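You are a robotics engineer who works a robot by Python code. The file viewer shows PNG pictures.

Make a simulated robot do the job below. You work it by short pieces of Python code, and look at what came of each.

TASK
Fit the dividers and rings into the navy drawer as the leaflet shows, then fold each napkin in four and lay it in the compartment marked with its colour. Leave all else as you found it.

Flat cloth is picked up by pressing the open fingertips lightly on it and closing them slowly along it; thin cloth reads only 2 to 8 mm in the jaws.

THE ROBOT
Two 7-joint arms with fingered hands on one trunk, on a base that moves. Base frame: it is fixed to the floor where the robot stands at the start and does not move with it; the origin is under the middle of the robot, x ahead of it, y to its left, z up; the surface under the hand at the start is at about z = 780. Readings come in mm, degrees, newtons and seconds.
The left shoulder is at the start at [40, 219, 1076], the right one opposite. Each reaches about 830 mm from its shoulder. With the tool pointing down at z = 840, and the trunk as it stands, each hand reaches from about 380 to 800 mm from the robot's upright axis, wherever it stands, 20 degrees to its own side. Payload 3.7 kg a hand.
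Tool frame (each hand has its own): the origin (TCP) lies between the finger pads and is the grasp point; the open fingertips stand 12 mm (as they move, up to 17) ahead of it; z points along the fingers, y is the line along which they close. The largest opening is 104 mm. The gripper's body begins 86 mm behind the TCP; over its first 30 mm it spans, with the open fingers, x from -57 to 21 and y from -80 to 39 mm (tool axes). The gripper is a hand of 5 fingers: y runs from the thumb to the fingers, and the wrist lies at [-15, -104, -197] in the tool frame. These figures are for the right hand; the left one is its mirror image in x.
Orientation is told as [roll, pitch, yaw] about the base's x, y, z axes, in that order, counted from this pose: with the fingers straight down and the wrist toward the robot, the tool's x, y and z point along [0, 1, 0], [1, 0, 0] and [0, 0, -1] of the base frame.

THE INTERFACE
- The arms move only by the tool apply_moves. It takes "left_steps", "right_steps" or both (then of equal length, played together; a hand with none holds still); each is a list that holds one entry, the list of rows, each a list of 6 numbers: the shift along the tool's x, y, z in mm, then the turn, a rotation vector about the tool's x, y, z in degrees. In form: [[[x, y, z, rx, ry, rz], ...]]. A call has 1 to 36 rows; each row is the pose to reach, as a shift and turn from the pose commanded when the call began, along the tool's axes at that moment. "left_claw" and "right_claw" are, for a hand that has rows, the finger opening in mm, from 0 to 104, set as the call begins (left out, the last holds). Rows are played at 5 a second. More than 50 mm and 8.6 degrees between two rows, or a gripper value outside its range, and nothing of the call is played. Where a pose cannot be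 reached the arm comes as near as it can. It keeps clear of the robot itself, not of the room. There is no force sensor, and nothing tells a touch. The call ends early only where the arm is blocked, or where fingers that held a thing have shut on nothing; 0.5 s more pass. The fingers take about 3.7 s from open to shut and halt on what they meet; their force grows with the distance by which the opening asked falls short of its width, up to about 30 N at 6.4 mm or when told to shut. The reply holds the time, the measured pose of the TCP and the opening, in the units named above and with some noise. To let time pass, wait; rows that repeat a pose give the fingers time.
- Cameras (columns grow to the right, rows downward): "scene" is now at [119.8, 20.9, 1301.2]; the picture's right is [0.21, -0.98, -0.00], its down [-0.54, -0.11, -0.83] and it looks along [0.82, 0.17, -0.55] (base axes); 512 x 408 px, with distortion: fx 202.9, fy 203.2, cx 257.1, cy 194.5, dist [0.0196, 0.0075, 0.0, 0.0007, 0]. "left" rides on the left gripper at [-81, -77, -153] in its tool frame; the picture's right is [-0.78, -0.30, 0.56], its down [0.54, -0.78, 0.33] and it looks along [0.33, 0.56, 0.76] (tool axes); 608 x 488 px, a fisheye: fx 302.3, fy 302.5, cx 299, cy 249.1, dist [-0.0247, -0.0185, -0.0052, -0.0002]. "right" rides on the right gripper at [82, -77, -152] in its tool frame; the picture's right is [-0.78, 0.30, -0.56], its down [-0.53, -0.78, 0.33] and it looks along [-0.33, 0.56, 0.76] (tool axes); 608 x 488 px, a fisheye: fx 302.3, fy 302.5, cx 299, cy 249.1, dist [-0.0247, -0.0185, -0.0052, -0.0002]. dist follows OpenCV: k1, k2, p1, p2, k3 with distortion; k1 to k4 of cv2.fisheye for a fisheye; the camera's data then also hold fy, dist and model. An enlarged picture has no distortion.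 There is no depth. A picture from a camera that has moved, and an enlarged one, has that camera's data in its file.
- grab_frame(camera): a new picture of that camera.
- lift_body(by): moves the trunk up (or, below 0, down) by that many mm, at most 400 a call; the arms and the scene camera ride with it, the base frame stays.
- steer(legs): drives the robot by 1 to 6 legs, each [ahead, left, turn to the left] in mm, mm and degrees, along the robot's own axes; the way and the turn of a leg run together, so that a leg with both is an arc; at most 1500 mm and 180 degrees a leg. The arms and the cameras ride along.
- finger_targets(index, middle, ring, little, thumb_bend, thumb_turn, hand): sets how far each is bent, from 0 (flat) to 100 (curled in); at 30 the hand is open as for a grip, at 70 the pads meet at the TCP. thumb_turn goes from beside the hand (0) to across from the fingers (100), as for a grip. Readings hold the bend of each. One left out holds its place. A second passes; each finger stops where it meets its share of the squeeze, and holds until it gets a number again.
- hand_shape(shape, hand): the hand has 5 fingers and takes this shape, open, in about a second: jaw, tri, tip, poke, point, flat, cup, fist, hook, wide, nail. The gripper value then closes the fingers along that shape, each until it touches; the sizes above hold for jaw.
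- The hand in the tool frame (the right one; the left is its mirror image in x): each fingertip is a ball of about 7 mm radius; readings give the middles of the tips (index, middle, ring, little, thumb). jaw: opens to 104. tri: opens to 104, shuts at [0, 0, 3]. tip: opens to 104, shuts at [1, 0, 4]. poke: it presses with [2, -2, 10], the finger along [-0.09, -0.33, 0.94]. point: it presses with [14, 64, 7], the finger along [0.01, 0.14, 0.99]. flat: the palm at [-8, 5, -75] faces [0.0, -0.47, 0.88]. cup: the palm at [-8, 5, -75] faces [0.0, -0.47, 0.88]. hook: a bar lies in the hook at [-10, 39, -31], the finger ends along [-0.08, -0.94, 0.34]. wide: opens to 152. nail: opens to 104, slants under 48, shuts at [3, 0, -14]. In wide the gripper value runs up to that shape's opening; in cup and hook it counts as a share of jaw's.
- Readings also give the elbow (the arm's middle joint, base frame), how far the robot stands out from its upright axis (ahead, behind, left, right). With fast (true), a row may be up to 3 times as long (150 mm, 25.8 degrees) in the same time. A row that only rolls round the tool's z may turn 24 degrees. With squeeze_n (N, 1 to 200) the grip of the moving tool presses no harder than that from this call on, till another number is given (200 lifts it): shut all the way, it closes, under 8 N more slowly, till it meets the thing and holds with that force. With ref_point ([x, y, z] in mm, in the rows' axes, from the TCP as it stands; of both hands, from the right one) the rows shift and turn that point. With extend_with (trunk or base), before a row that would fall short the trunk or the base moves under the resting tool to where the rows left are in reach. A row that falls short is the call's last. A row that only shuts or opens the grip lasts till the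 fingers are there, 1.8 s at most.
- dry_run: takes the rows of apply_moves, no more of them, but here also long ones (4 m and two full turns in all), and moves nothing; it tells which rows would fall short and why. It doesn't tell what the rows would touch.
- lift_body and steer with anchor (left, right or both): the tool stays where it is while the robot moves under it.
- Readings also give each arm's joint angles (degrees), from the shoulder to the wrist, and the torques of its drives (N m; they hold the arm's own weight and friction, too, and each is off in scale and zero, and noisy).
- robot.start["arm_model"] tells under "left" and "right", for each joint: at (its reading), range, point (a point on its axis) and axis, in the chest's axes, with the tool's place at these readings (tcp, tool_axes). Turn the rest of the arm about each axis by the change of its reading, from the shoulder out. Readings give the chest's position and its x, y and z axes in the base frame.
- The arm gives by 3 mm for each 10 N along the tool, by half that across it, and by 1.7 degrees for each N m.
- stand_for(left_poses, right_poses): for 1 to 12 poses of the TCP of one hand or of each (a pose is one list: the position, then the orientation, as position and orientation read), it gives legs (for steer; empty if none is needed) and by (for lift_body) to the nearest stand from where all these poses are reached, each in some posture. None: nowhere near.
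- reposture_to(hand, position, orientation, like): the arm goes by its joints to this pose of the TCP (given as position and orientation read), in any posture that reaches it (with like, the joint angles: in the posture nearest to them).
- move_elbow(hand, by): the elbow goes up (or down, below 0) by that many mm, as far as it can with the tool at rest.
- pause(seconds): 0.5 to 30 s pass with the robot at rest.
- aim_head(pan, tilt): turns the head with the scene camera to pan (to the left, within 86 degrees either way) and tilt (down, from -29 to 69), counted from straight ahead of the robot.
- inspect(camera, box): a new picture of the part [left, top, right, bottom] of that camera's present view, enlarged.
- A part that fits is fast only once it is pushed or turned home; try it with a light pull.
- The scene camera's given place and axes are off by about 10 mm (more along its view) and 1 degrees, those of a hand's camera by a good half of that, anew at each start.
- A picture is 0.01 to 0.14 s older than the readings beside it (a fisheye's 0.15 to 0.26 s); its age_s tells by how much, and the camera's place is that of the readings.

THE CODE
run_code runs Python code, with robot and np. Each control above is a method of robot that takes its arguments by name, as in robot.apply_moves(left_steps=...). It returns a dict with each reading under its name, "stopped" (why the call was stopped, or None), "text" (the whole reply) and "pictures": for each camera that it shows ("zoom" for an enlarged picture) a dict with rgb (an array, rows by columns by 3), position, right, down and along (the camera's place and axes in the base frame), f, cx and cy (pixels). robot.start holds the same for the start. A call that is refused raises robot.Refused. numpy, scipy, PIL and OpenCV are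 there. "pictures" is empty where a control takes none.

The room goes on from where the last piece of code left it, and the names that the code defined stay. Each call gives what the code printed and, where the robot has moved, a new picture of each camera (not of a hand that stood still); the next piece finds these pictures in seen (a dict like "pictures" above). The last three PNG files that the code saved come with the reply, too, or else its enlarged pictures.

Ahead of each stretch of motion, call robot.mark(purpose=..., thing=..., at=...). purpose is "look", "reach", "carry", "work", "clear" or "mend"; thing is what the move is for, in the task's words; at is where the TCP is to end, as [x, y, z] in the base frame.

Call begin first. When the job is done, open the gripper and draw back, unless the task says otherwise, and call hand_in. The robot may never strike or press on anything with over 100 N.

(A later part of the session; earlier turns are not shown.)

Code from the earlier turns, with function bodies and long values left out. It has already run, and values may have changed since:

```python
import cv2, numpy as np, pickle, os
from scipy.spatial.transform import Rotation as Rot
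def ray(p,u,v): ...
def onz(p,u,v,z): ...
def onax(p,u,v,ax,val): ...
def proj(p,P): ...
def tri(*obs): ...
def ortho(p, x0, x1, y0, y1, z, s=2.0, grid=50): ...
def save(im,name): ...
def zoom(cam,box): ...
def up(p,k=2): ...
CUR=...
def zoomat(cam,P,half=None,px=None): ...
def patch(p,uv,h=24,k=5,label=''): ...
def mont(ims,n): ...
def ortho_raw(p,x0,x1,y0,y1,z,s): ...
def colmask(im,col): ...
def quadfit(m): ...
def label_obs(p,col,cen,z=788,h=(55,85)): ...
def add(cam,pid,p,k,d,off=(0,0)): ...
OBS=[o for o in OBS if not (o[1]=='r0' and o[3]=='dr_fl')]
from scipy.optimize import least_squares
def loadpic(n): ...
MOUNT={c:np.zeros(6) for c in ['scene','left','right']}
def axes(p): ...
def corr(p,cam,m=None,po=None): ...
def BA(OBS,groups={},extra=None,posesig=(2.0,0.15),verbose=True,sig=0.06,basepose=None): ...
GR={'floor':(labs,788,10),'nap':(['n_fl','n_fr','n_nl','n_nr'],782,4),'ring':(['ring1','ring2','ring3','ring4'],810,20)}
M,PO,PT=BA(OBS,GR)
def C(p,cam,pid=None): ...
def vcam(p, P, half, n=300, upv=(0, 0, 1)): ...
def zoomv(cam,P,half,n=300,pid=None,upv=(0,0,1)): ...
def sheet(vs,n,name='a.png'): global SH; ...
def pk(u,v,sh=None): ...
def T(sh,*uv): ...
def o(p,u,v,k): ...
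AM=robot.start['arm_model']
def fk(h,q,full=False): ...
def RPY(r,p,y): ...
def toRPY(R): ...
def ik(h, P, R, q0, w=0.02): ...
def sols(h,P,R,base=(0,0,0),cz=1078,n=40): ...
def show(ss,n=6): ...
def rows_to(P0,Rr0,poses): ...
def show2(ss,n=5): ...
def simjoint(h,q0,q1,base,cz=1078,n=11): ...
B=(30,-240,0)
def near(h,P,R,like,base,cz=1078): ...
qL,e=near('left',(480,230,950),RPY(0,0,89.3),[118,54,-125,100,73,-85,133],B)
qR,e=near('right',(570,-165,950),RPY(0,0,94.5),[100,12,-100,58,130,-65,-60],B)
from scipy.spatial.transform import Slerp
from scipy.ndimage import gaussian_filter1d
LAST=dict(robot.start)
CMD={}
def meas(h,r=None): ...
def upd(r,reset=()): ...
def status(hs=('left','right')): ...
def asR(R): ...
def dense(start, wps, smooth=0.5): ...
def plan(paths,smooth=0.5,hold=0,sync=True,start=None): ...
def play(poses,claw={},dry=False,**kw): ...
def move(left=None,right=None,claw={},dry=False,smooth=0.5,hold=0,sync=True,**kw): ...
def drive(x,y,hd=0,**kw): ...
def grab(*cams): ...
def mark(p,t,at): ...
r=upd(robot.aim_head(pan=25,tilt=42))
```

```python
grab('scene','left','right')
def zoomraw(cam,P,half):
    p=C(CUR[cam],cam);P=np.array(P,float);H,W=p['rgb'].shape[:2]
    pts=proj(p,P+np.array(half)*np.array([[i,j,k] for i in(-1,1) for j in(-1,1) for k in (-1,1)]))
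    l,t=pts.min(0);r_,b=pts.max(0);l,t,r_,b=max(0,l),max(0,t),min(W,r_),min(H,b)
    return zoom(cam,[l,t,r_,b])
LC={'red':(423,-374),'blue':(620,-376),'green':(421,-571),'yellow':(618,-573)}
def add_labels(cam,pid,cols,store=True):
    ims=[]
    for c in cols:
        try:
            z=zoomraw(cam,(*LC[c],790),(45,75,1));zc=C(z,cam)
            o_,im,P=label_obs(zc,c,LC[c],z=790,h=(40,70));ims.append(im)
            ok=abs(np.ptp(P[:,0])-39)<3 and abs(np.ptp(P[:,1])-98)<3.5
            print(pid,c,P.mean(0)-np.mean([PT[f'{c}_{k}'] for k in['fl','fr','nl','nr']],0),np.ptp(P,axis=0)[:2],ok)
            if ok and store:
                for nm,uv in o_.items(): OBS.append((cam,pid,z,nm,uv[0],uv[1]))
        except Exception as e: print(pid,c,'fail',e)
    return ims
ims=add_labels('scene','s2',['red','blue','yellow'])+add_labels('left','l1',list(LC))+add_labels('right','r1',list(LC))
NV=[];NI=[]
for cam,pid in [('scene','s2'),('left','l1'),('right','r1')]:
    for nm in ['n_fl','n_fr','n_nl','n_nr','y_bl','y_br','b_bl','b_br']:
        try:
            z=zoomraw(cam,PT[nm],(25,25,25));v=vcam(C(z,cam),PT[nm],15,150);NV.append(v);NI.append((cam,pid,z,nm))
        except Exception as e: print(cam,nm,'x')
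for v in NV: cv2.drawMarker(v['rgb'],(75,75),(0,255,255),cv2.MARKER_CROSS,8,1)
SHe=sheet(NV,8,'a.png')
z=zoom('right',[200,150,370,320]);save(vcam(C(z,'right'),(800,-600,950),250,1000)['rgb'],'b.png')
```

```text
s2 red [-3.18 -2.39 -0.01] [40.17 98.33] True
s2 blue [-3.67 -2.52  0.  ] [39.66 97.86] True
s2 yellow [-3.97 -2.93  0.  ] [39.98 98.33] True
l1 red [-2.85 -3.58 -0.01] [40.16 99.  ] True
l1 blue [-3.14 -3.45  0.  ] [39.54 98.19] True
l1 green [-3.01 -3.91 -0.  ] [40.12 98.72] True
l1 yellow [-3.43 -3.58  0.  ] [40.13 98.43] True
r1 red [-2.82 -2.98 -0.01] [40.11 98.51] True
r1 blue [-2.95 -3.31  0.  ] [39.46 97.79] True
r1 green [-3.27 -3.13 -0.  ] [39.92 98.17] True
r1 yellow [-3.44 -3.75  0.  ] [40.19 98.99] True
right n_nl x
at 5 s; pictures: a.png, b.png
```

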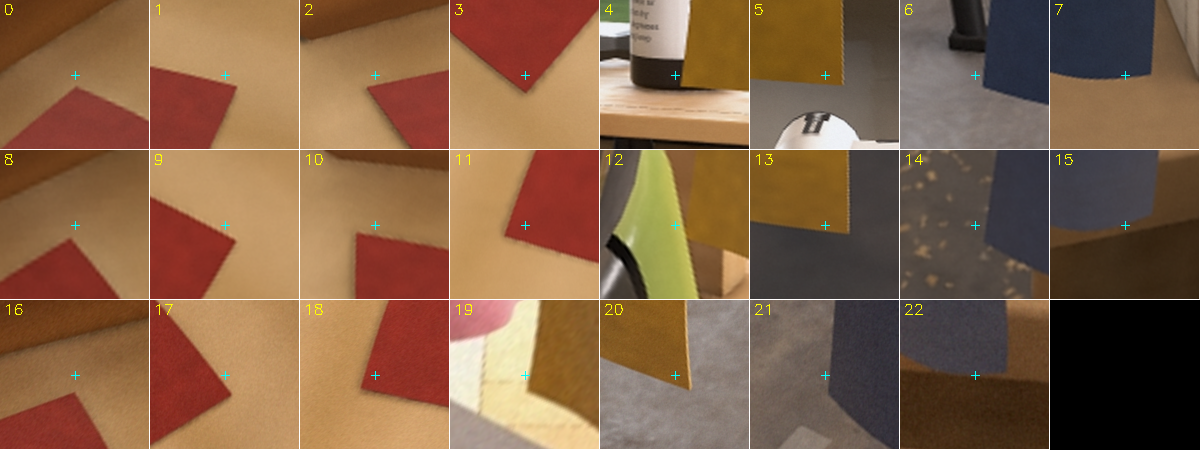

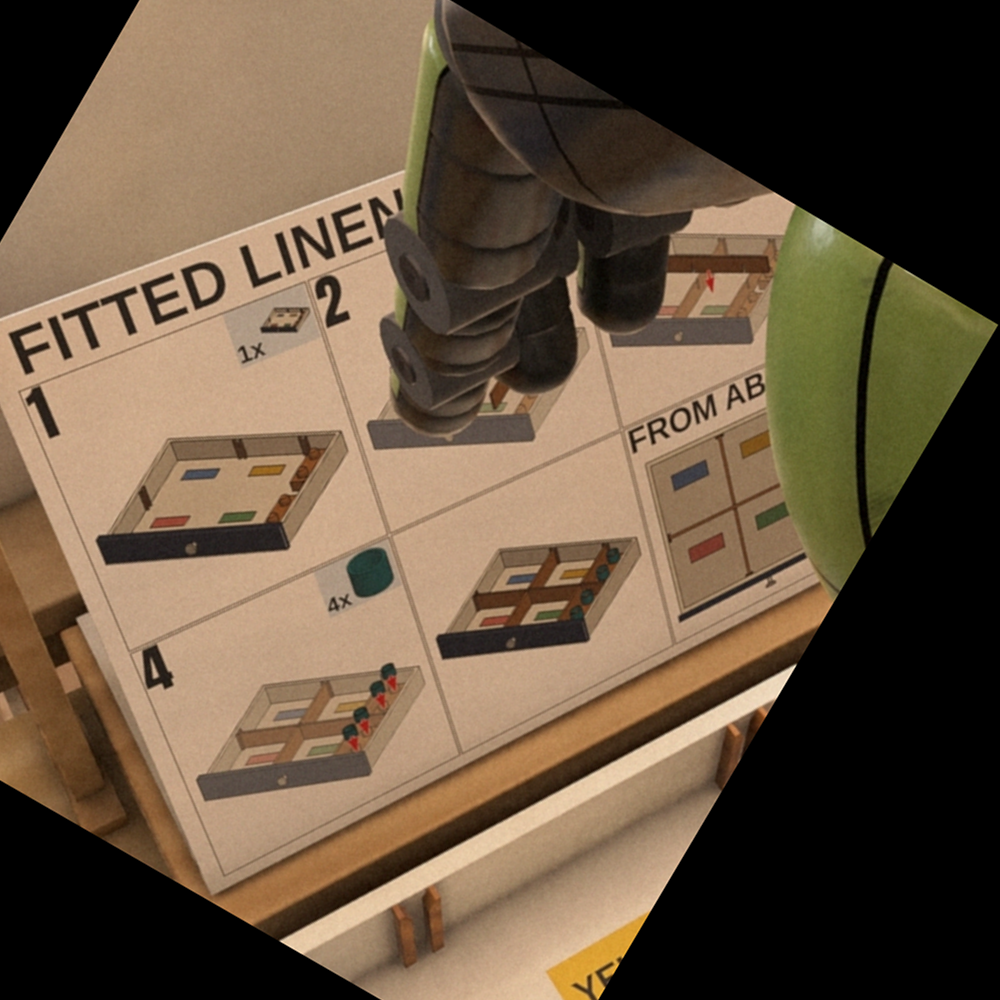

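```python
def addpk(sh,info,uvs):
    for i,uv in uvs.items():
        v,u_,v_=pk(*uv,sh);cam,pid,z,nm=info[i];assert v is sh[0][i]
        o_,d=ray(v,u_,v_);q=proj(C(z,cam),o_+d*500);OBS.append((cam,pid,z,nm,q[0],q[1]))
addpk(SHe,NI,{0:(76,86),1:(237,86),2:(367,87),3:(526,93),4:(682,86),5:(842,85),6:(983,86),7:(1151,74),8:(71,238),9:(236,240),10:(356,233),11:(505,234),13:(849,234),14:(985,242),15:(1152,215),16:(75,393),17:(231,395),18:(361,388),19:(528,390),20:(691,390),21:(829,394),22:(1007,372)})
OBS=[o_ for o_ in OBS if not (o_[3]=='b_br' and o_[1] in('s1','l0'))]
STAND={0:np.zeros(3),1:np.zeros(3)};PST={'s0':0,'s1':0,'l0':0,'r0':0,'s2':1,'l1':1,'r1':1};NOW=1
PIV=np.array([500,-300,0.])
def Rz(a): return Rot.from_euler('z',a,degrees=True).as_matrix()
def t2w(P,s=None):
    o=STAND[NOW if s is None else s];return (np.array(P,float)-PIV)@Rz(o[2]).T+PIV+[o[0],o[1],0]
def w2t(P,s=None):
    o=STAND[NOW if s is None else s];return (np.array(P,float)-PIV-[o[0],o[1],0])@Rz(o[2])+PIV
def C(p,cam,pid=None,s=None):
    q=corr(p,cam,po=PO.get(pid) if pid else None)
    s=PST.get(pid,NOW) if s is None else s;R=Rz(STAND[s][2])
    q['position']=t2w(q['position'],s)
    for k in('right','down','along'):q[k]=R@q[k]
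    return q
def BA(groups=None,posesig=(2.0,0.15),verbose=True,sig=0.06):
    global PO
    groups=groups or GR
    cams=['scene','left','right'];pids=sorted({o[1] for o in OBS});names=sorted({o[3] for o in OBS})
    cnt={n:len({o[1] for o in OBS if o[3]==n}) for n in names}
    names=[n for n in names if cnt[n]>=2];O=[o for o in OBS if o[3] in names]
    Rs=np.array([axes(o[2]) for o in O]);Ts=np.array([o[2]['position'] for o in O])
    ds=np.array([axes(o[2]).T@ray(o[2],o[4],o[5])[1] for o in O])
    ci=np.array([cams.index(o[0]) for o in O]);pi=np.array([pids.index(o[1]) for o in O]);ni=np.array([names.index(o[3]) for o in O]);si=np.array([PST[o[1]] for o in O])
    ns=len(STAND)
    X0=[PT[n] if n in PT else tri(*[(C(o[2],o[0],o[1]),o[4],o[5]) for o in O if o[3]==n])[0] for n in names]
    gk=list(groups)
    x0=np.concatenate([np.concatenate([MOUNT[c] for c in cams]),np.ravel([PO.get(p,np.zeros(6)) for p in pids]),np.ravel(X0),np.ravel([STAND[i] for i in range(ns)]),[groups[g][1] for g in gk]])
    psg=np.array([[1.0]*3+[0.1]*3 if p[0]=='s' else [posesig[0]]*3+[posesig[1]]*3 for p in pids])
    def un(x):
        a=18;b=a+6*len(pids);c=b+3*len(names);d=c+3*ns
        return x[:a].reshape(3,6),x[a:b].reshape(-1,6),x[b:c].reshape(-1,3),x[c:d].reshape(-1,3),x[d:]
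    def rr(x):
        M,Po,X,S,G=un(x)
        Rm=Rot.from_rotvec(np.radians(M[:,3:])).as_matrix()[ci];Rp=Rot.from_rotvec(np.radians(Po[:,3:])).as_matrix()[pi]
        RS=Rot.from_rotvec(np.radians(S[:,2:3])*np.array([0,0,1.])).as_matrix()[si]
        d=np.einsum('nij,nj->ni',RS@Rp@Rs@Rm,ds);o=Ts+np.einsum('nij,nj->ni',Rs,M[ci,:3])+Po[pi,:3]
        o=np.einsum('nij,nj->ni',RS,o-PIV)+PIV+S[si]*[1,1,0]
        v=X[ni]-o;L=np.linalg.norm(v,axis=1,keepdims=True)
        return np.degrees(np.cross(v/L,d)),L
    gi=[[names.index(n) for n in groups[g][0] if n in names] for g in gk]
    def f(x):
        M,Po,X,S,G=un(x);e,L=rr(x)
        r=[(e/np.hypot(sig,np.degrees(0.4/L))).ravel(),M[0]/np.array([7,7,12,.7,.7,.7]),(M[1:]/np.array([4,4,6,.45,.45,.45])).ravel(),(Po/psg).ravel(),S[0]/0.01,(S[1:]/np.array([20,20,2.])).ravel()]
        for j,g in enumerate(gk):
            r.append((X[gi[j],2]-G[j])/0.5);r.append([(G[j]-groups[g][1])/groups[g][2]])
        return np.concatenate(r)
    s=least_squares(f,x0,loss='soft_l1',f_scale=2,x_scale='jac',max_nfev=40);M,Po,X,S,G=un(s.x);e,L=rr(s.x)
    MOUNT.update(zip(cams,M));PO.update(zip(pids,Po));PT.update(zip(names,X));STAND.update(enumerate(S))
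    if verbose:
        print('cost',round(s.cost,1),'n',len(O));print('mounts',M);print('groups',dict(zip(gk,np.round(G,1))));print('stands',S[-3:])
        for p_,v in zip(pids,Po):
            if PST[p_]==NOW: print(' ',p_,v)
        for o,ee,l in zip(O,e,L):
            if np.radians(np.linalg.norm(ee))*l[0]>2.0: print('  resid',o[1],o[3],round(np.linalg.norm(ee),2),'deg',round(float(np.radians(np.linalg.norm(ee))*l[0]),1),'mm')
BA()
for n in ['n_fl','n_fr','n_nl','n_nr','red_nl','yellow_fr','ring1','ring4']: print(n,PT[n])
```

```text
cost 30.3 n 153
mounts [[ 0.99  1.01  1.74 -0.82  0.17  0.59]
 [-1.4   2.39  5.04  0.33  0.07  0.03]
 [ 2.18  0.18  0.51  0.42 -0.07 -0.11]]
groups {'floor': np.float64(790.3), 'nap': np.float64(782.4), 'ring': np.float64(812.0)}
stands [[-0.   -0.   -0.  ]
 [ 2.71  2.6   0.07]]
  l1 [-0.18  0.72 -0.16 -0.02 -0.02 -0.02]
  r1 [ 0.16 -0.19  0.47  0.03  0.01  0.02]
  s2 [ 0.01 -0.12  0.    0.01 -0.02 -0.  ]
n_fl [616.54 250.72 782.43]
n_fr [620.85 -47.79 782.41]
n_nl [316.74 252.33 782.46]
n_nr [321.23 -46.29 782.47]
red_nl [ 404.41 -325.19  790.38]
yellow_fr [ 636.47 -623.86  790.32]
ring1 [855.03 204.78 812.02]
ring4 [ 776.52 -255.27  811.98]
at 5 s; pictures: none, as the robot has not moved
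```

```python
def wpose(P,R): return w2t(P),Rz(-STAND[NOW][2])@asR(R)
def wmeas(h):
    P,R=meas(h);return t2w(P),Rz(STAND[NOW][2])@R
def wcmd(h):
    P,R=CMD[h];return t2w(P),Rz(STAND[NOW][2])@R
def conv(w):
    if not w: return w
    return [(None if a[0] is None else w2t(a[0]),None if a[1] is None else Rz(-STAND[NOW][2])@asR(a[1]))+tuple(a[2:]) for a in w]
def move(left=None,right=None,claw={},dry=False,smooth=0.5,hold=0,sync=True,**kw):
    return play(plan({'left':conv(left),'right':conv(right)},smooth,hold,sync),claw,dry,**kw)
B=(34,-237,0)
qL,e=near('left',(490,170,990),RPY(0,0,75),[118,54,-120,100,73,-85,110],B);print(qL,e)
mark('reach','left long divider',(480,271,822))
try:
    r=upd(robot.reposture_to(hand='left',position=[490,170,990],orientation=[0,0,75],like=[float(a) for a in qL]),('left',));status()
except robot.Refused as e: print('refused',e)
```

```text
[ 130.4    59.81 -121.04  105.53   75.48 -104.77  110.75] 1.3418268159432184e-05
t 11.3 base [29.2, -237.0, 0.3] chest [34.1, -235.1, 1078.9]
left [490.3, 170.3, 990.1] [-0.1, 0.2, 75.1] open 103.7 q [127.1, 60.6, -116.9, 105.6, 74.2, -106.3, 110.7] elbow [215.2, 251.1, 1173.0] cmd [490.3 170.3 990.1]
right [477.5, -440.2, 1377.5] [-0.2, 0.2, 0.2] open 103.7 q [154.6, 20.7, -105.7, 44.5, -68.0, 104.7, -157.2] elbow [208.9, -549.0, 1349.0] cmd [ 477.5 -441.7 1377.3]
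at 11 s; pictures: scene, left
```

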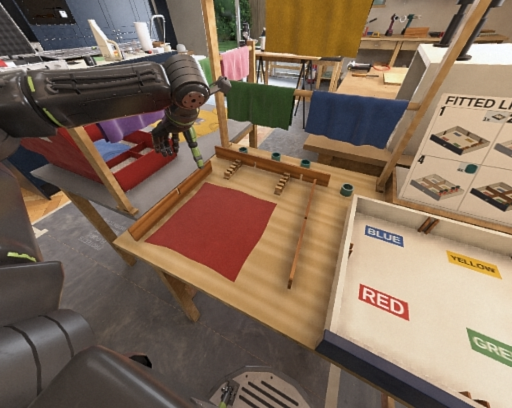

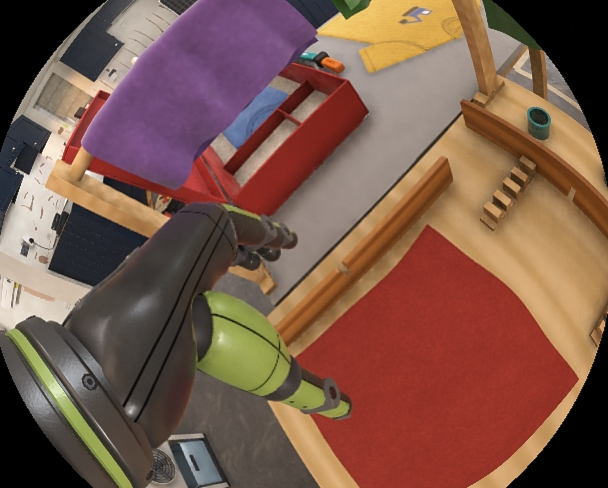

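```python
def corners(cam,pid,names,half=15,n=150):
    vs=[];inf=[]
    for nm in names:
        try:
            z=zoomraw(cam,w2t(PT[nm]),(25,25,25));v=vcam(C(z,cam),PT[nm],half,n);cv2.drawMarker(v['rgb'],(n//2,n//2),(0,255,255),cv2.MARKER_CROSS,8,1);vs.append(v);inf.append((cam,pid,z,nm))
        except Exception as e: print(cam,nm,'x')
    PST[pid]=NOW
    return vs,inf
def zoomraw(cam,P,half):
    p=C(CUR[cam],cam);P=np.array(P,float);H,W=p['rgb'].shape[:2]
    pts=proj(p,P+np.array(half)*np.array([[i,j,k] for i in(-1,1) for j in(-1,1) for k in (-1,1)]))
    l,t=pts.min(0);r_,b=pts.max(0);l,t,r_,b=max(0,l),max(0,t),min(W,r_),min(H,b)
    return zoom(cam,[l,t,r_,b])
grab('left');NV,NI=corners('left','l2',['n_fl','n_fr','n_nr','ring1'],half=25)
qR,e=near('right',(520,-225,1000),RPY(0,0,80),[100,15,-95,70,125,-70,-45],B);print(qR,e)
mark('reach','right long divider',(572,-156,822))
try:
    r=upd(robot.reposture_to(hand='right',position=[520,-225,1000],orientation=[0,0,80],like=[float(a) for a in qR]),('right',));status()
except robot.Refused as e: print('refused',e)
grab('right','scene');a,b=corners('right','r2',['n_fl','n_fr','n_nr','ring1','ring2','ring3','ring4','b_bl','g_br','dr_fl'],half=25);NV+=a;NI+=b
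SHe=sheet(NV,7,'a.png')
save(up(zoom('scene',[130,40,330,220])),'b.png')
```

```text
left n_nr x
[109.3   25.18 -95.98  85.25 121.25 -59.31 -23.73] 2.1870295396639704e-05
t 17.6 base [29.2, -237.0, 0.3] chest [34.5, -234.9, 1078.6]
left [491.1, 170.7, 990.2] [0.0, 0.2, 74.9] open 103.7 q [127.1, 60.5, -116.9, 105.6, 74.2, -106.3, 110.4] elbow [215.2, 251.1, 1173.0] cmd [490.3 170.3 990.1]
right [519.8, -225.1, 1000.0] [0.1, -0.1, 79.8] open 103.9 q [106.1, 25.9, -91.6, 86.0, 117.2, -61.6, -21.7] elbow [356.0, -574.9, 1158.1] cmd [ 519.8 -225.1 1000. ]
at 18 s; pictures: scene, right, a.png, b.png
```

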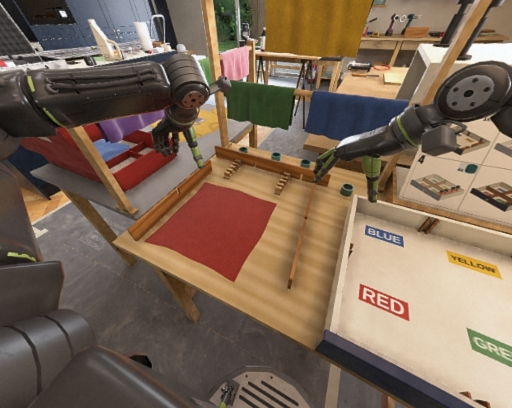

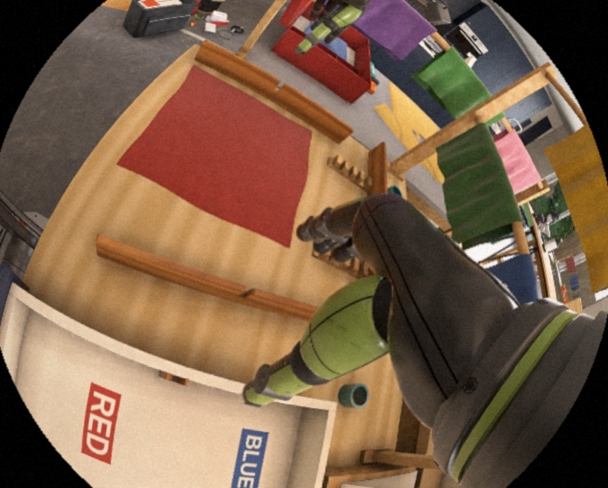

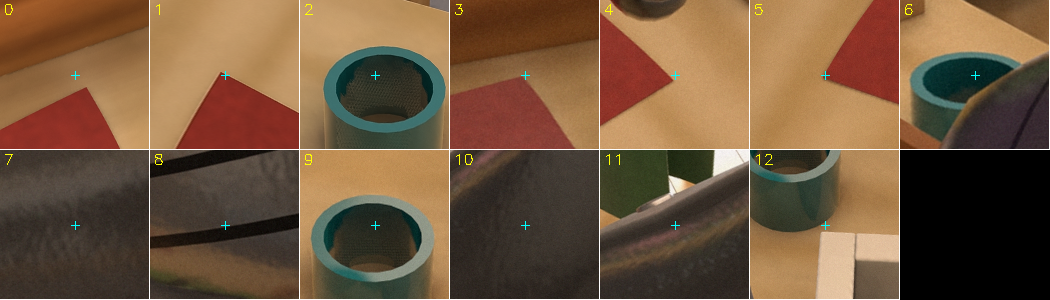

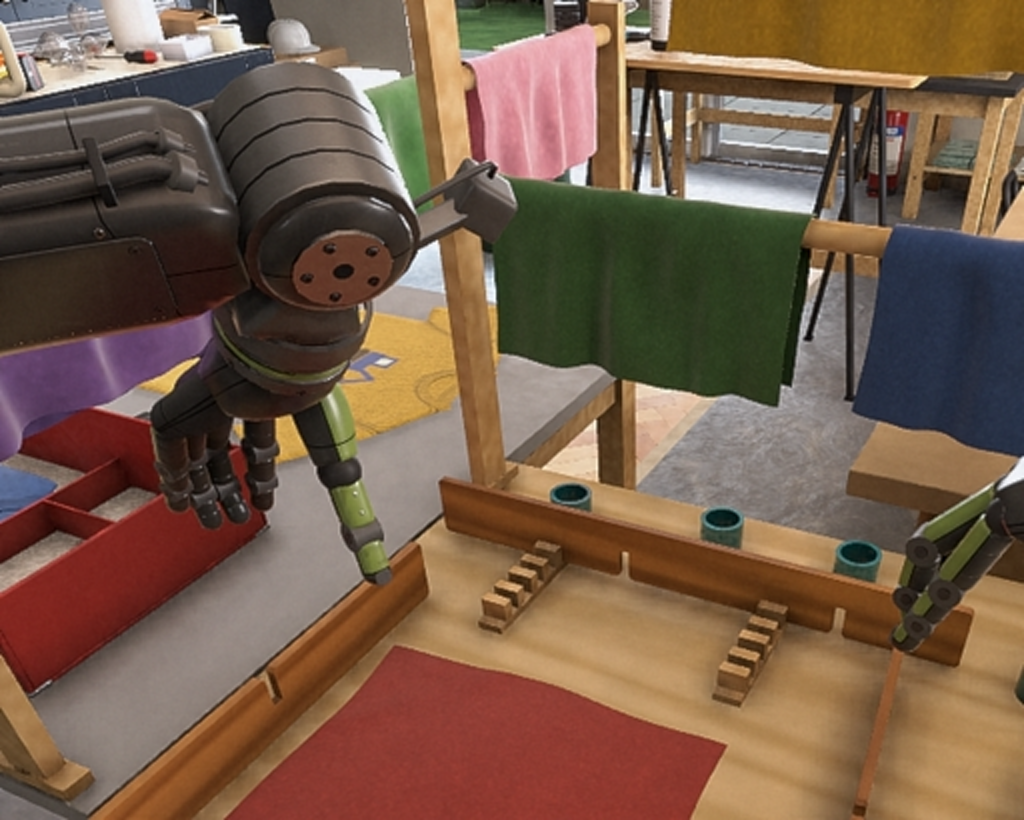

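```python
addpk(SHe,NI,{0:(86,87),1:(220,72),2:(384,89),3:(526,76),4:(673,80),5:(824,77),9:(373,238),12:(821,232)})
add_labels('right','r2',['red','blue'])
BA()
def tipsw(h,po=None):
    P,R=wmeas(h);return P+np.array(LAST[h+'_fingertips'])@R.T
def circ(v,P,rad=7,col=(0,255,255)):
    uv=proj(v,P);d=(np.array(P)-v['position'])@v['along']
    cv2.circle(v['rgb'],(int(round(uv[0]*8)),int(round(uv[1]*8))),int(rad*v['f']/d*8),col,1,cv2.LINE_AA,3)
def view(cam,P,half,n=300,pid=None,upv=(0,0,1)):
    z=zoomraw(cam,P,(half,half,half));return vcam(C(z,cam,pid),P,half,n,upv)
vs=[]
for cam,h,pid in [('scene','left','s2'),('left','left','l2'),('scene','right','s2'),('right','right','r2')]:
    tp=tipsw(h)
    for P in (tp[4],tp[1]):
        v=view(cam,P,30,pid=pid)
        for t in tp:circ(v,t)
        vs.append(v)
SHf=sheet(vs,4,'a.png')
```

```text
r2 red [-0.93  1.91 -0.34] [39.15 97.33] True
r2 blue [-3.47  1.98 -0.35] [39.15 97.83] True
cost 39.2 n 169
mounts [[ 0.79  0.82  1.33 -0.86  0.29  0.65]
 [-4.07  0.41  4.13  0.42  0.17  0.12]
 [ 4.69 -0.85 -0.18  0.23 -0.08 -0.12]]
groups {'floor': np.float64(787.4), 'nap': np.float64(779.1), 'ring': np.float64(809.0)}
stands [[-0.   -0.   -0.  ]
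 [ 2.41  1.43  0.09]]
  l1 [-0.41  0.26 -0.93 -0.02  0.02 -0.02]
  l2 [-0.61  1.04  2.48  0.07 -0.04 -0.03]
  r1 [ 0.77 -0.14  0.26  0.04 -0.05 -0.02]
  r2 [ 0.39 -1.15  0.95 -0.15 -0.01  0.05]
  s2 [-0.03 -0.   -0.11  0.03 -0.01 -0.01]
at 18 s; pictures: a.png
```

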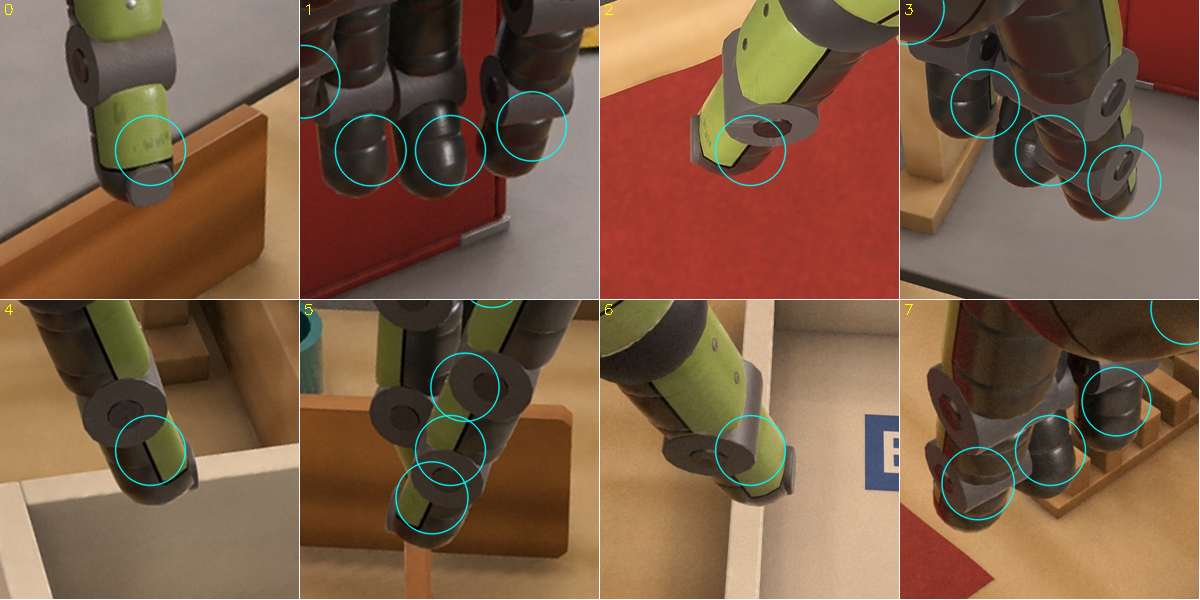

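```python
vs=[];TI=[]
for cam,h,pid,ks in [('scene','left','s2',[4,0,1,2]),('left','left','l2',[4,0,1,2]),('scene','right','s2',[4,0]),('right','right','r2',[4,0,1,2]),('right','left','r2',[4,0])]:
    tp=tipsw(h)
    for k in ks:
        z=zoomraw(cam,tp[k],(20,20,20));v=vcam(C(z,cam,pid),tp[k],15,300)
        v['rgb']=np.clip(255*(v['rgb']/255.)**0.7,0,255).astype(np.uint8)
        vs.append(v);TI.append((cam,pid,z,h,k))
SHf=sheet(vs,4,'a.png')
```

```text
at 18 s; pictures: a.png
```

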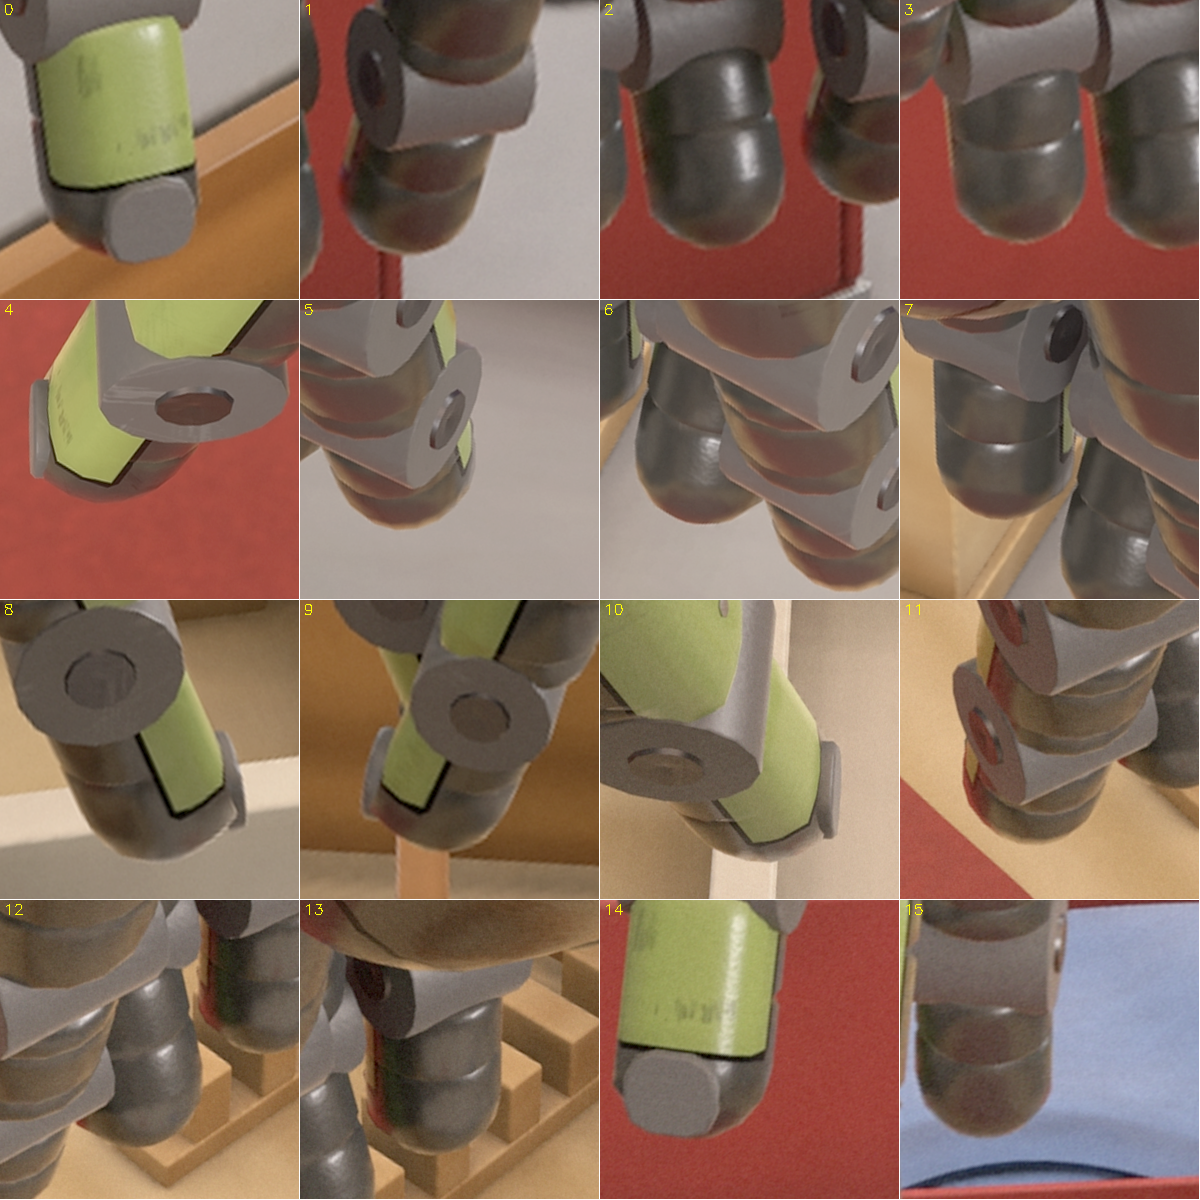

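```python
TOBS=[] # cam,pid,pic,u,v, handpid, told tip, told campos
def addtips(sh,info,uvs,hp):
    for i,uv in uvs.items():
        v,u_,v_=pk(*uv,sh);cam,pid,z,h,k=info[i];assert v is sh[0][i]
        o_,d=ray(v,u_,v_);q=proj(C(z,cam,pid),o_+d*300)
        P,R=meas(h);TOBS.append((cam,pid,z,q[0],q[1],hp[h],P+R@np.array(LAST[h+'_fingertips'][k]),np.array(CUR[h]['position'])))
addtips(SHf,TI,dict(enumerate([(120,180),(411,185),(714,177),(1019,173),(112,425),(404,459),(704,454),(1005,450),(157,782),(443,783),(762,785),(1035,773),(134,1078),(435,1084),(692,1060),(984,1068)])),{'left':'l2','right':'r2'})
def BA(groups=None,posesig=(2.0,0.2),verbose=True,sig=0.06):
    groups=groups or GR
    cams=['scene','left','right'];pids=sorted({o[1] for o in OBS}|{o[1] for o in TOBS}|{o[5] for o in TOBS});names=sorted({o[3] for o in OBS})
    cnt={n:len({o[1] for o in OBS if o[3]==n}) for n in names}
    names=[n for n in names if cnt[n]>=2];O=[o for o in OBS if o[3] in names];nO=len(O)
    A=[(o[0],o[1],o[2],o[4],o[5]) for o in O]+[o[:5] for o in TOBS]
    Rs=np.array([axes(o[2]) for o in A]);Ts=np.array([o[2]['position'] for o in A])
    ds=np.array([axes(o[2]).T@ray(o[2],o[3],o[4])[1] for o in A])
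    ci=np.array([cams.index(o[0]) for o in A]);pi=np.array([pids.index(o[1]) for o in A]);ni=np.array([names.index(o[3]) for o in O]);si=np.array([PST[o[1]] for o in A])
    hi=np.array([pids.index(o[5]) for o in TOBS]);tP=np.array([o[6] for o in TOBS]);tC=np.array([o[7] for o in TOBS])
    ns=len(STAND)
    X0=[PT[n] if n in PT else tri(*[(C(o[2],o[0],o[1]),o[4],o[5]) for o in O if o[3]==n])[0] for n in names]
    gk=list(groups)
    x0=np.concatenate([np.concatenate([MOUNT[c] for c in cams]),np.ravel([PO.get(p,np.zeros(6)) for p in pids]),np.ravel(X0),np.ravel([STAND[i] for i in range(ns)]),[groups[g][1] for g in gk]])
    psg=np.array([[0.7]*3+[0.07]*3 if p[0]=='s' else [posesig[0]]*3+[posesig[1]]*3 for p in pids])
    def un(x):
        a=18;b=a+6*len(pids);c=b+3*len(names);d=c+3*ns
        return x[:a].reshape(3,6),x[a:b].reshape(-1,6),x[b:c].reshape(-1,3),x[c:d].reshape(-1,3),x[d:]
    mv=lambda R,v:np.einsum('nij,nj->ni',R,v)
    def rr(x):
        M,Po,X,S,G=un(x);RP=Rot.from_rotvec(np.radians(Po[:,3:])).as_matrix()
        Rm=Rot.from_rotvec(np.radians(M[:,3:])).as_matrix()[ci];Rp=RP[pi]
        RS=Rot.from_rotvec(np.radians(S[:,2:3])*np.array([0,0,1.])).as_matrix()[si]
        d=mv(RS@Rp@Rs@Rm,ds);o=Ts+mv(Rs,M[ci,:3])+Po[pi,:3]
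        o=mv(RS,o-PIV)+PIV+S[si]*[1,1,0]
        XT=mv(RS[nO:],tC+mv(RP[hi],tP-tC)+Po[hi,:3]-PIV)+PIV+S[si[nO:]]*[1,1,0]
        v=np.concatenate([X[ni],XT])-o;L=np.linalg.norm(v,axis=1,keepdims=True)
        return np.degrees(np.cross(v/L,d)),L
    gi=[[names.index(n) for n in groups[g][0] if n in names] for g in gk];mm=np.array([0.4]*nO+[1.0]*len(TOBS))[:,None]
    def f(x):
        M,Po,X,S,G=un(x);e,L=rr(x)
        r=[(e/np.hypot(sig,np.degrees(mm/L))).ravel(),M[0]/np.array([7,7,12,.7,.7,.7]),(M[1:]/np.array([4,4,6,.45,.45,.45])).ravel(),(Po/psg).ravel(),S[0]/0.01,(S[1:]/np.array([20,20,2.])).ravel()]
        for j,g in enumerate(gk):
            r.append((X[gi[j],2]-G[j])/0.5);r.append([(G[j]-groups[g][1])/groups[g][2]])
        return np.concatenate(r)
    s=least_squares(f,x0,loss='soft_l1',f_scale=2,x_scale='jac',max_nfev=30);M,Po,X,S,G=un(s.x);e,L=rr(s.x)
    MOUNT.update(zip(cams,M));PO.update(zip(pids,Po));PT.update(zip(names,X));STAND.update(enumerate(S))
    if verbose:
        print('cost',round(s.cost,1),'n',len(A));print('mounts',M);print('groups',{g:round(float(v),1) for g,v in zip(gk,G)});print('stands',S[-2:])
        for p_,v in zip(pids,Po):
            if PST[p_]==NOW: print(' ',p_,v)
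        for j,(o,ee,l) in enumerate(zip(A,e,L)):
            if np.radians(np.linalg.norm(ee))*l[0]>2.0: print('  resid',o[1],O[j][3] if j<nO else 'tip',round(float(np.radians(np.linalg.norm(ee))*l[0]),1),'mm')
BA()
for n in ['n_fl','n_fr','n_nl','n_nr','red_nl','yellow_fr','ring1','ring4']: print(n,PT[n])
```

```text
cost 46.4 n 185
mounts [[ 1.83 -2.15  0.59 -0.82  0.42  0.81]
 [-4.76 -4.65  2.03  0.57  0.27  0.25]
 [ 8.48 -0.12 -1.71  0.16 -0.03  0.07]]
groups {'floor': 788.9, 'nap': 780.8, 'ring': 810.8}
stands [[-0.   -0.   -0.  ]
 [ 1.11  0.04  0.07]]
  l1 [-0.76  1.6  -0.95  0.09  0.04 -0.01]
  l2 [-1.49 -0.71  1.55 -0.03 -0.18 -0.05]
  r1 [ 1.6   0.37  0.12  0.08 -0.13 -0.02]
  r2 [ 0.43 -1.25  0.61 -0.2  -0.    0.02]
  s2 [ 0.03  0.    0.02  0.04 -0.01 -0.  ]
n_fl [623.53 249.72 780.76]
n_fr [625.98 -51.69 780.7 ]
n_nl [320.75 253.14 780.81]
n_nr [323.48 -48.41 780.84]
red_nl [ 405.7  -330.28  788.94]
yellow_fr [ 637.97 -632.89  788.86]
ring1 [863.03 201.75 810.83]
ring4 [ 780.87 -261.8   810.76]
at 18 s; pictures: none, as the robot has not moved
```

```python
def views(spec,half=30,n=300):
    vs=[];inf=[]
    for cam,pid,P in spec:
        PST.setdefault(pid,NOW)
        try:
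            z=zoomraw(cam,P,(half,half,half))
        except Exception as e: z=CUR[cam]
        vs.append(vcam(C(z,cam,pid),P,half,n));inf.append((cam,pid,z))
    return vs,inf
def obs(sh,inf,name,*uvs):
    for uv in uvs:
        v,u_,v_=pk(*uv,sh);i=[j for j,w in enumerate(sh[0]) if w is v][0];cam,pid,z=inf[i][:3]
        o_,d=ray(v,u_,v_);q=proj(C(z,cam,pid),o_+d*300);OBS.append((cam,pid,z,name,q[0],q[1]))
    if len(uvs)>1:
        X,e=T(sh,*uvs);print(name,X,e);return X
LD=[(315,274,830),(506,271,830),(697,268,830)];RD=[(365,-177,830),(557,-163,830),(747,-148,830)]
vs,INF=views([('scene','s2',P) for P in LD]+[('left','l2',P) for P in LD[1:]]+[('right','r2',P) for P in LD]+[('scene','s2',P) for P in RD]+[('right','r2',P) for P in RD[:2]]+[('left','l2',P) for P in RD[2:]],half=25)
SHg=sheet(vs,4,'a.png')
```

```text
at 18 s; pictures: a.png
```

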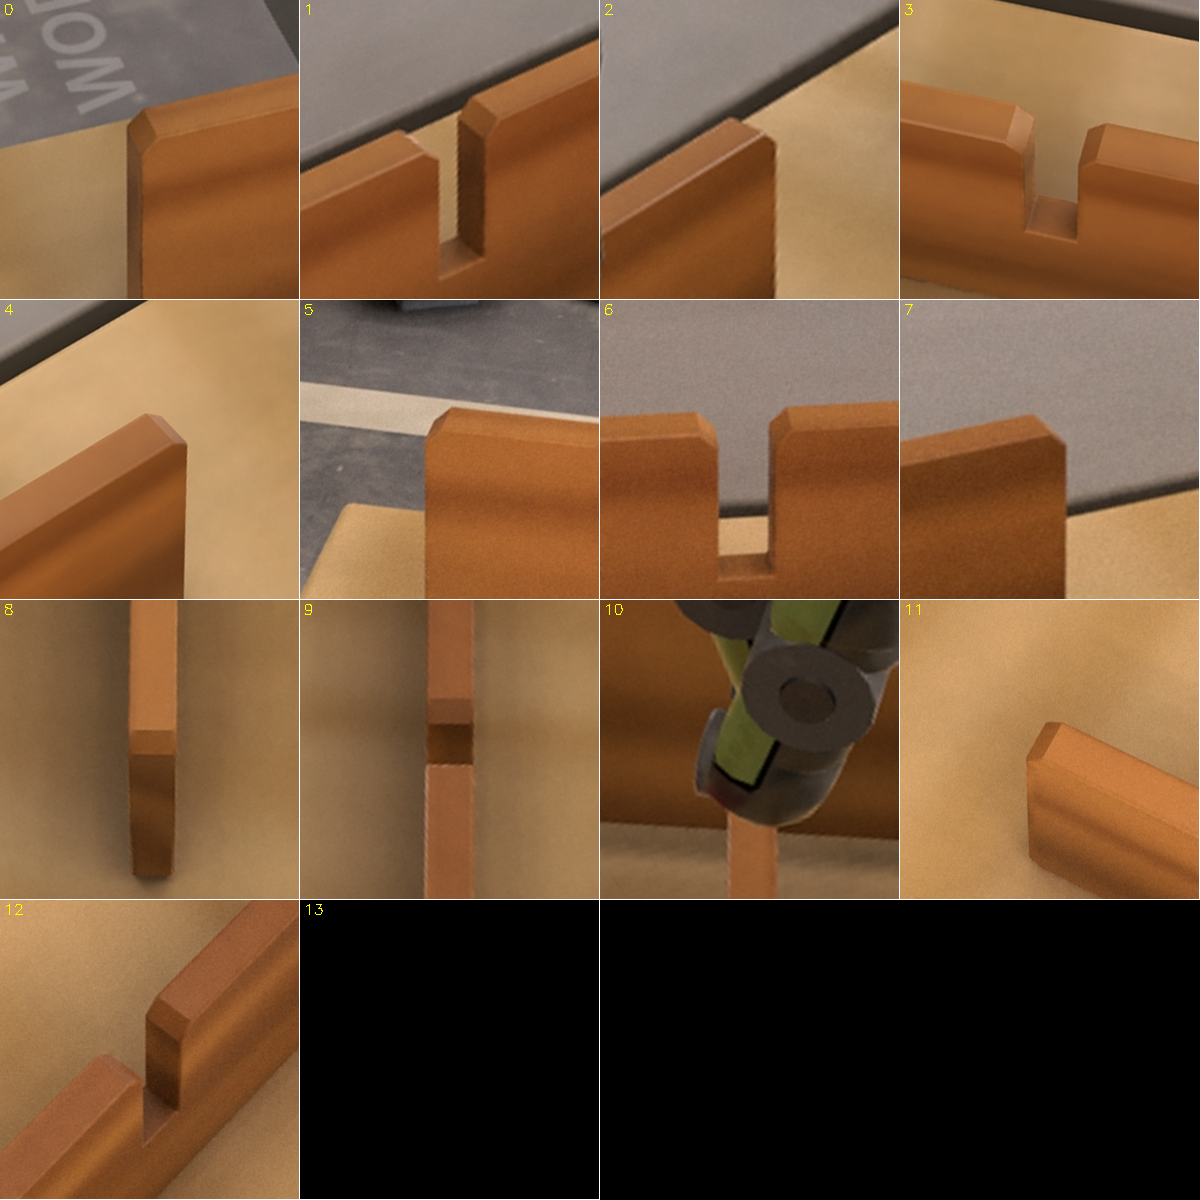

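```python
obs(SHg,INF,'Ld_near_top',(158,139),(441,428))
obs(SHg,INF,'Ld_near_end',(142,156),(426,440))
obs(SHg,INF,'Ld_notch_bn',(439,279),(1026,232),(718,582))
obs(SHg,INF,'Ld_notch_bf',(484,256),(1077,241),(776,577))
obs(SHg,INF,'Ld_notch_tf',(497,117),(1100,160),(791,425))
obs(SHg,INF,'Ld_far_end',(776,143),(187,444),(1066,445))
obs(SHg,INF,'Rd_near_topR',(176,730),(1043,757))
obs(SHg,INF,'Rd_near_topL',(131,730),(1063,723))
obs(SHg,INF,'Rd_notch_tfR',(472,698),(190,1020))
obs(SHg,INF,'Rd_notch_tfL',(428,697),(159,994))
BA()
for n in PT:
    if n[1]=='d':print(n,PT[n])
```

```text
Ld_near_top [314.56 268.93 836.96] [0.0, 0.0]
Ld_near_end [311.87 269.11 834.09] [0.2, 0.2]
Ld_notch_bn [501.38 268.31 805.97] [0.3, 1.0, 1.2]
Ld_notch_bf [510.89 268.1  806.44] [0.2, 0.7, 0.8]
Ld_notch_tf [513.8  268.42 835.07] [0.2, 1.3, 1.4]
Ld_far_end [699.75 264.31 832.12] [0.5, 1.8, 1.4]
Rd_near_topR [ 365.98 -181.04  836.51] [0.2, 0.2]
Rd_near_topL [ 365.53 -173.81  835.92] [0.0, 0.0]
Rd_notch_tfR [ 563.17 -166.14  836.44] [0.1, 0.1]
Rd_notch_tfL [ 563.23 -158.82  835.94] [0.0, 0.0]
cost 52.2 n 209
mounts [[ 1.69 -2.26  0.67 -0.84  0.42  0.8 ]
 [-4.98 -4.64  2.12  0.54  0.25  0.23]
 [ 8.37 -0.15 -1.7   0.14 -0.01  0.07]]
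groups {'floor': 788.7, 'nap': 780.5, 'ring': 810.4}
stands [[-0.    0.   -0.  ]
 [ 1.17 -0.04  0.06]]
  l1 [-0.78  1.52 -0.94  0.08  0.04 -0.04]
  l2 [-1.48 -0.92  1.67 -0.03 -0.15  0.04]
  r1 [ 1.64  0.39  0.22  0.08 -0.14  0.  ]
  r2 [ 0.45 -1.14  0.44 -0.22 -0.02 -0.02]
  s2 [ 0.02  0.02  0.03  0.04 -0.01 -0.01]
  resid s0 ring4 2.1 mm
Ld_far_end [700.59 264.61 831.53]
Ld_near_end [312.48 270.13 833.02]
Ld_near_top [315.17 269.94 835.9 ]
Ld_notch_bf [510.92 267.71 806.54]
Ld_notch_bn [501.51 267.92 806.  ]
Ld_notch_tf [514.04 268.06 835.03]
Rd_near_topL [ 365.83 -173.77  835.53]
Rd_near_topR [ 366.28 -180.97  836.14]
Rd_notch_tfL [ 563.71 -158.88  835.46]
Rd_notch_tfR [ 563.64 -166.2   835.98]
at 18 s; pictures: none, as the robot has not moved
```

```python
GL=np.array([487.1,273.0,819.5]);GRt=np.array([575.5,-160.0,820.5])
pl=dict(left=[(GL+[0,0,70],(0,0,89.2),40),(GL,None,20)],right=[(GRt+[0,0,70],(0,0,94.3),40),(GRt,None,20)])
move(**pl,dry=True)
mark('reach','long dividers',GL)
upd(robot.hand_shape(shape='tri',hand='left'));upd(robot.hand_shape(shape='tri',hand='right'))
print(LAST['left_fingertips'],LAST['right_fingertips'])
move(**pl,claw={'left':40,'right':40});status()
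print(LAST['left_fingertips'],LAST['right_fingertips'])
```

```text
every row is in reach
left fingertips at the last pose, as now bent (base frame): [[493.0, 331.0, 817.0], [476.0, 333.0, 816.0], [459.0, 334.0, 820.0], [444.0, 331.0, 839.0], [485.0, 214.0, 818.0]]
right fingertips at the last pose, as now bent (base frame): [[564.0, -103.0, 817.0], [581.0, -100.0, 816.0], [598.0, -99.0, 820.0], [613.0, -100.0, 839.0], [579.0, -219.0, 819.0]]
[[-9.0, 57.9, 4.1], [9.2, 58.9, 3.7], [25.2, -6.8, -55.1], [37.6, -8.4, -62.1], [0.0, -59.7, 2.1]] [[8.9, 58.0, 2.6], [-9.0, 59.4, 4.5], [-26.4, -6.8, -53.0], [-37.2, -8.5, -53.7], [-1.0, -58.8, 1.9]]
t 21.9 base [29.2, -237.0, 0.3] chest [34.6, -234.8, 1078.3]
left [487.1, 273.8, 819.7] [0.0, 0.0, 89.0] open 39.4 q [106.9, 67.2, -123.4, 95.2, 61.7, -89.1, 120.0] elbow [208.1, 270.0, 1106.2] cmd [486.52 273.06 819.5 ]
right [574.9, -159.5, 820.2] [0.0, 0.1, 94.4] open 40.3 q [84.1, 6.3, -91.2, 54.8, 115.7, -60.8, -54.7] elbow [388.8, -469.1, 1043.0] cmd [ 574.47 -160.03  820.5 ]
[[-9.4, 27.5, 4.5], [7.6, 27.2, 4.6], [24.8, -6.4, -54.7], [36.1, -7.3, -61.7], [0.5, -28.8, 3.0]] [[9.3, 27.3, 4.0], [-9.4, 27.0, 4.1], [-25.9, -7.1, -54.6], [-36.2, -9.5, -62.1], [-0.6, -28.4, 3.3]]
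at 22 s; pictures: scene, right, left
```

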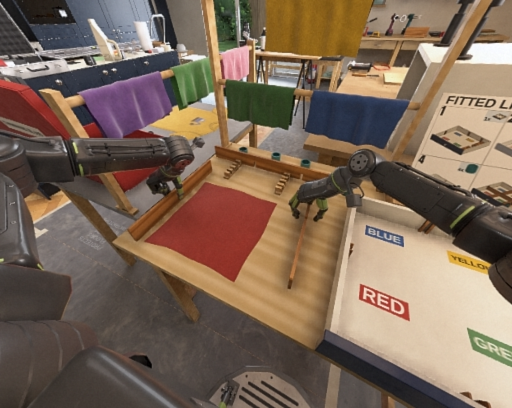

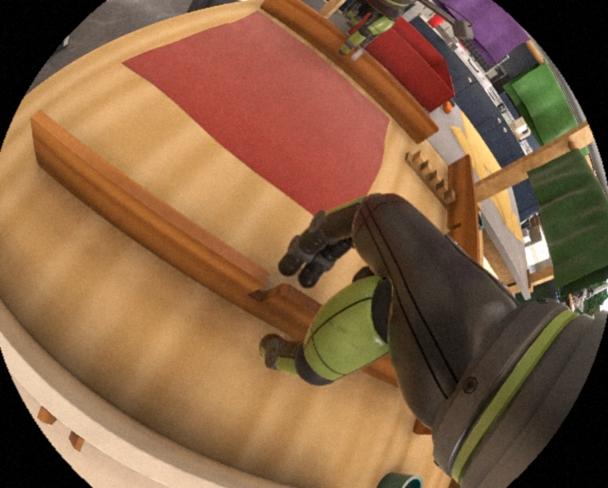

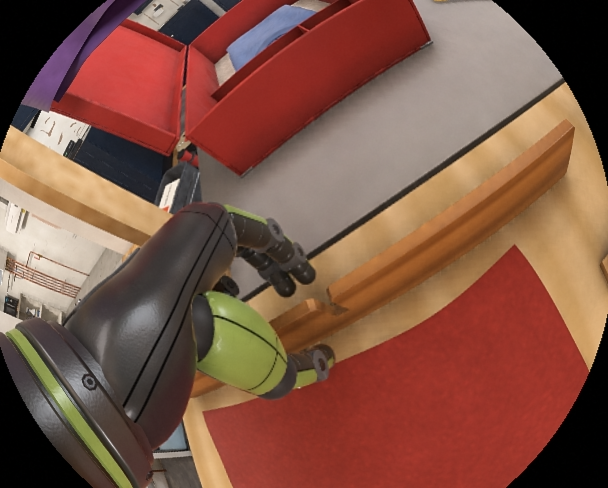

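```python
def divider_pts(L=388,H=55,notches=(0,),upn=True,c=3,nw=9.5):
    # outline in (s,z), z from bottom
    top=[(-L/2,H-c),(-L/2+c,H)]
    for n in notches: top+=[(n-nw/2-c,H),(n-nw/2,H-c),(n-nw/2,H/2-1.5),(n+nw/2,H/2-1.5),(n+nw/2,H-c),(n+nw/2+c,H)]
    top+=[(L/2-c,H),(L/2,H-c),(L/2,c),(L/2-c,0),(-L/2+c,0),(-L/2,c)]
    a=np.array(top)
    if not upn: a[:,1]=H-a[:,1]
    return a
def line3(v,A,B,col=(0,255,255)):
    pts=np.linspace(A,B,12);ok=((pts-v['position'])@v['along'])>10
    uv=proj(v,pts[ok])
    if len(uv)>1 and np.abs(uv).max()<1e5: cv2.polylines(v['rgb'],[np.round(uv*8).astype(np.int32)],False,col,1,cv2.LINE_AA,3)
def draw_div(v,O,R,outl,th=7.7,col=(0,255,255)):
    # O bottom centre, R columns: length, thickness, up
    for t in(-th/2,th/2):
        P=O+np.stack([outl[:,0],np.full(len(outl),t),outl[:,1]],1)@R.T
        for i in range(len(P)): line3(v,P[i-1],P[i],col)
LO=divider_pts()
grab('left','right','scene')
vs=[]
for cam,h,O,a in [('left','left',(506.2,271.7,780.5),-0.8),('scene','left',(506.2,271.7,780.5),-0.8),('right','right',(555.9,-163.1,780.5),4.3),('scene','right',(555.9,-163.1,780.5),4.3)]:
    v=view(cam,wmeas(h)[0],55,500)
    draw_div(v,np.array(O),Rz(a),LO)
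    for t in tipsw(h)[[0,1,4]]:circ(v,t,col=(255,255,0))
    vs.append(v)
SHf=sheet(vs,2,'a.png')
```

```text
at 22 s; pictures: a.png
```

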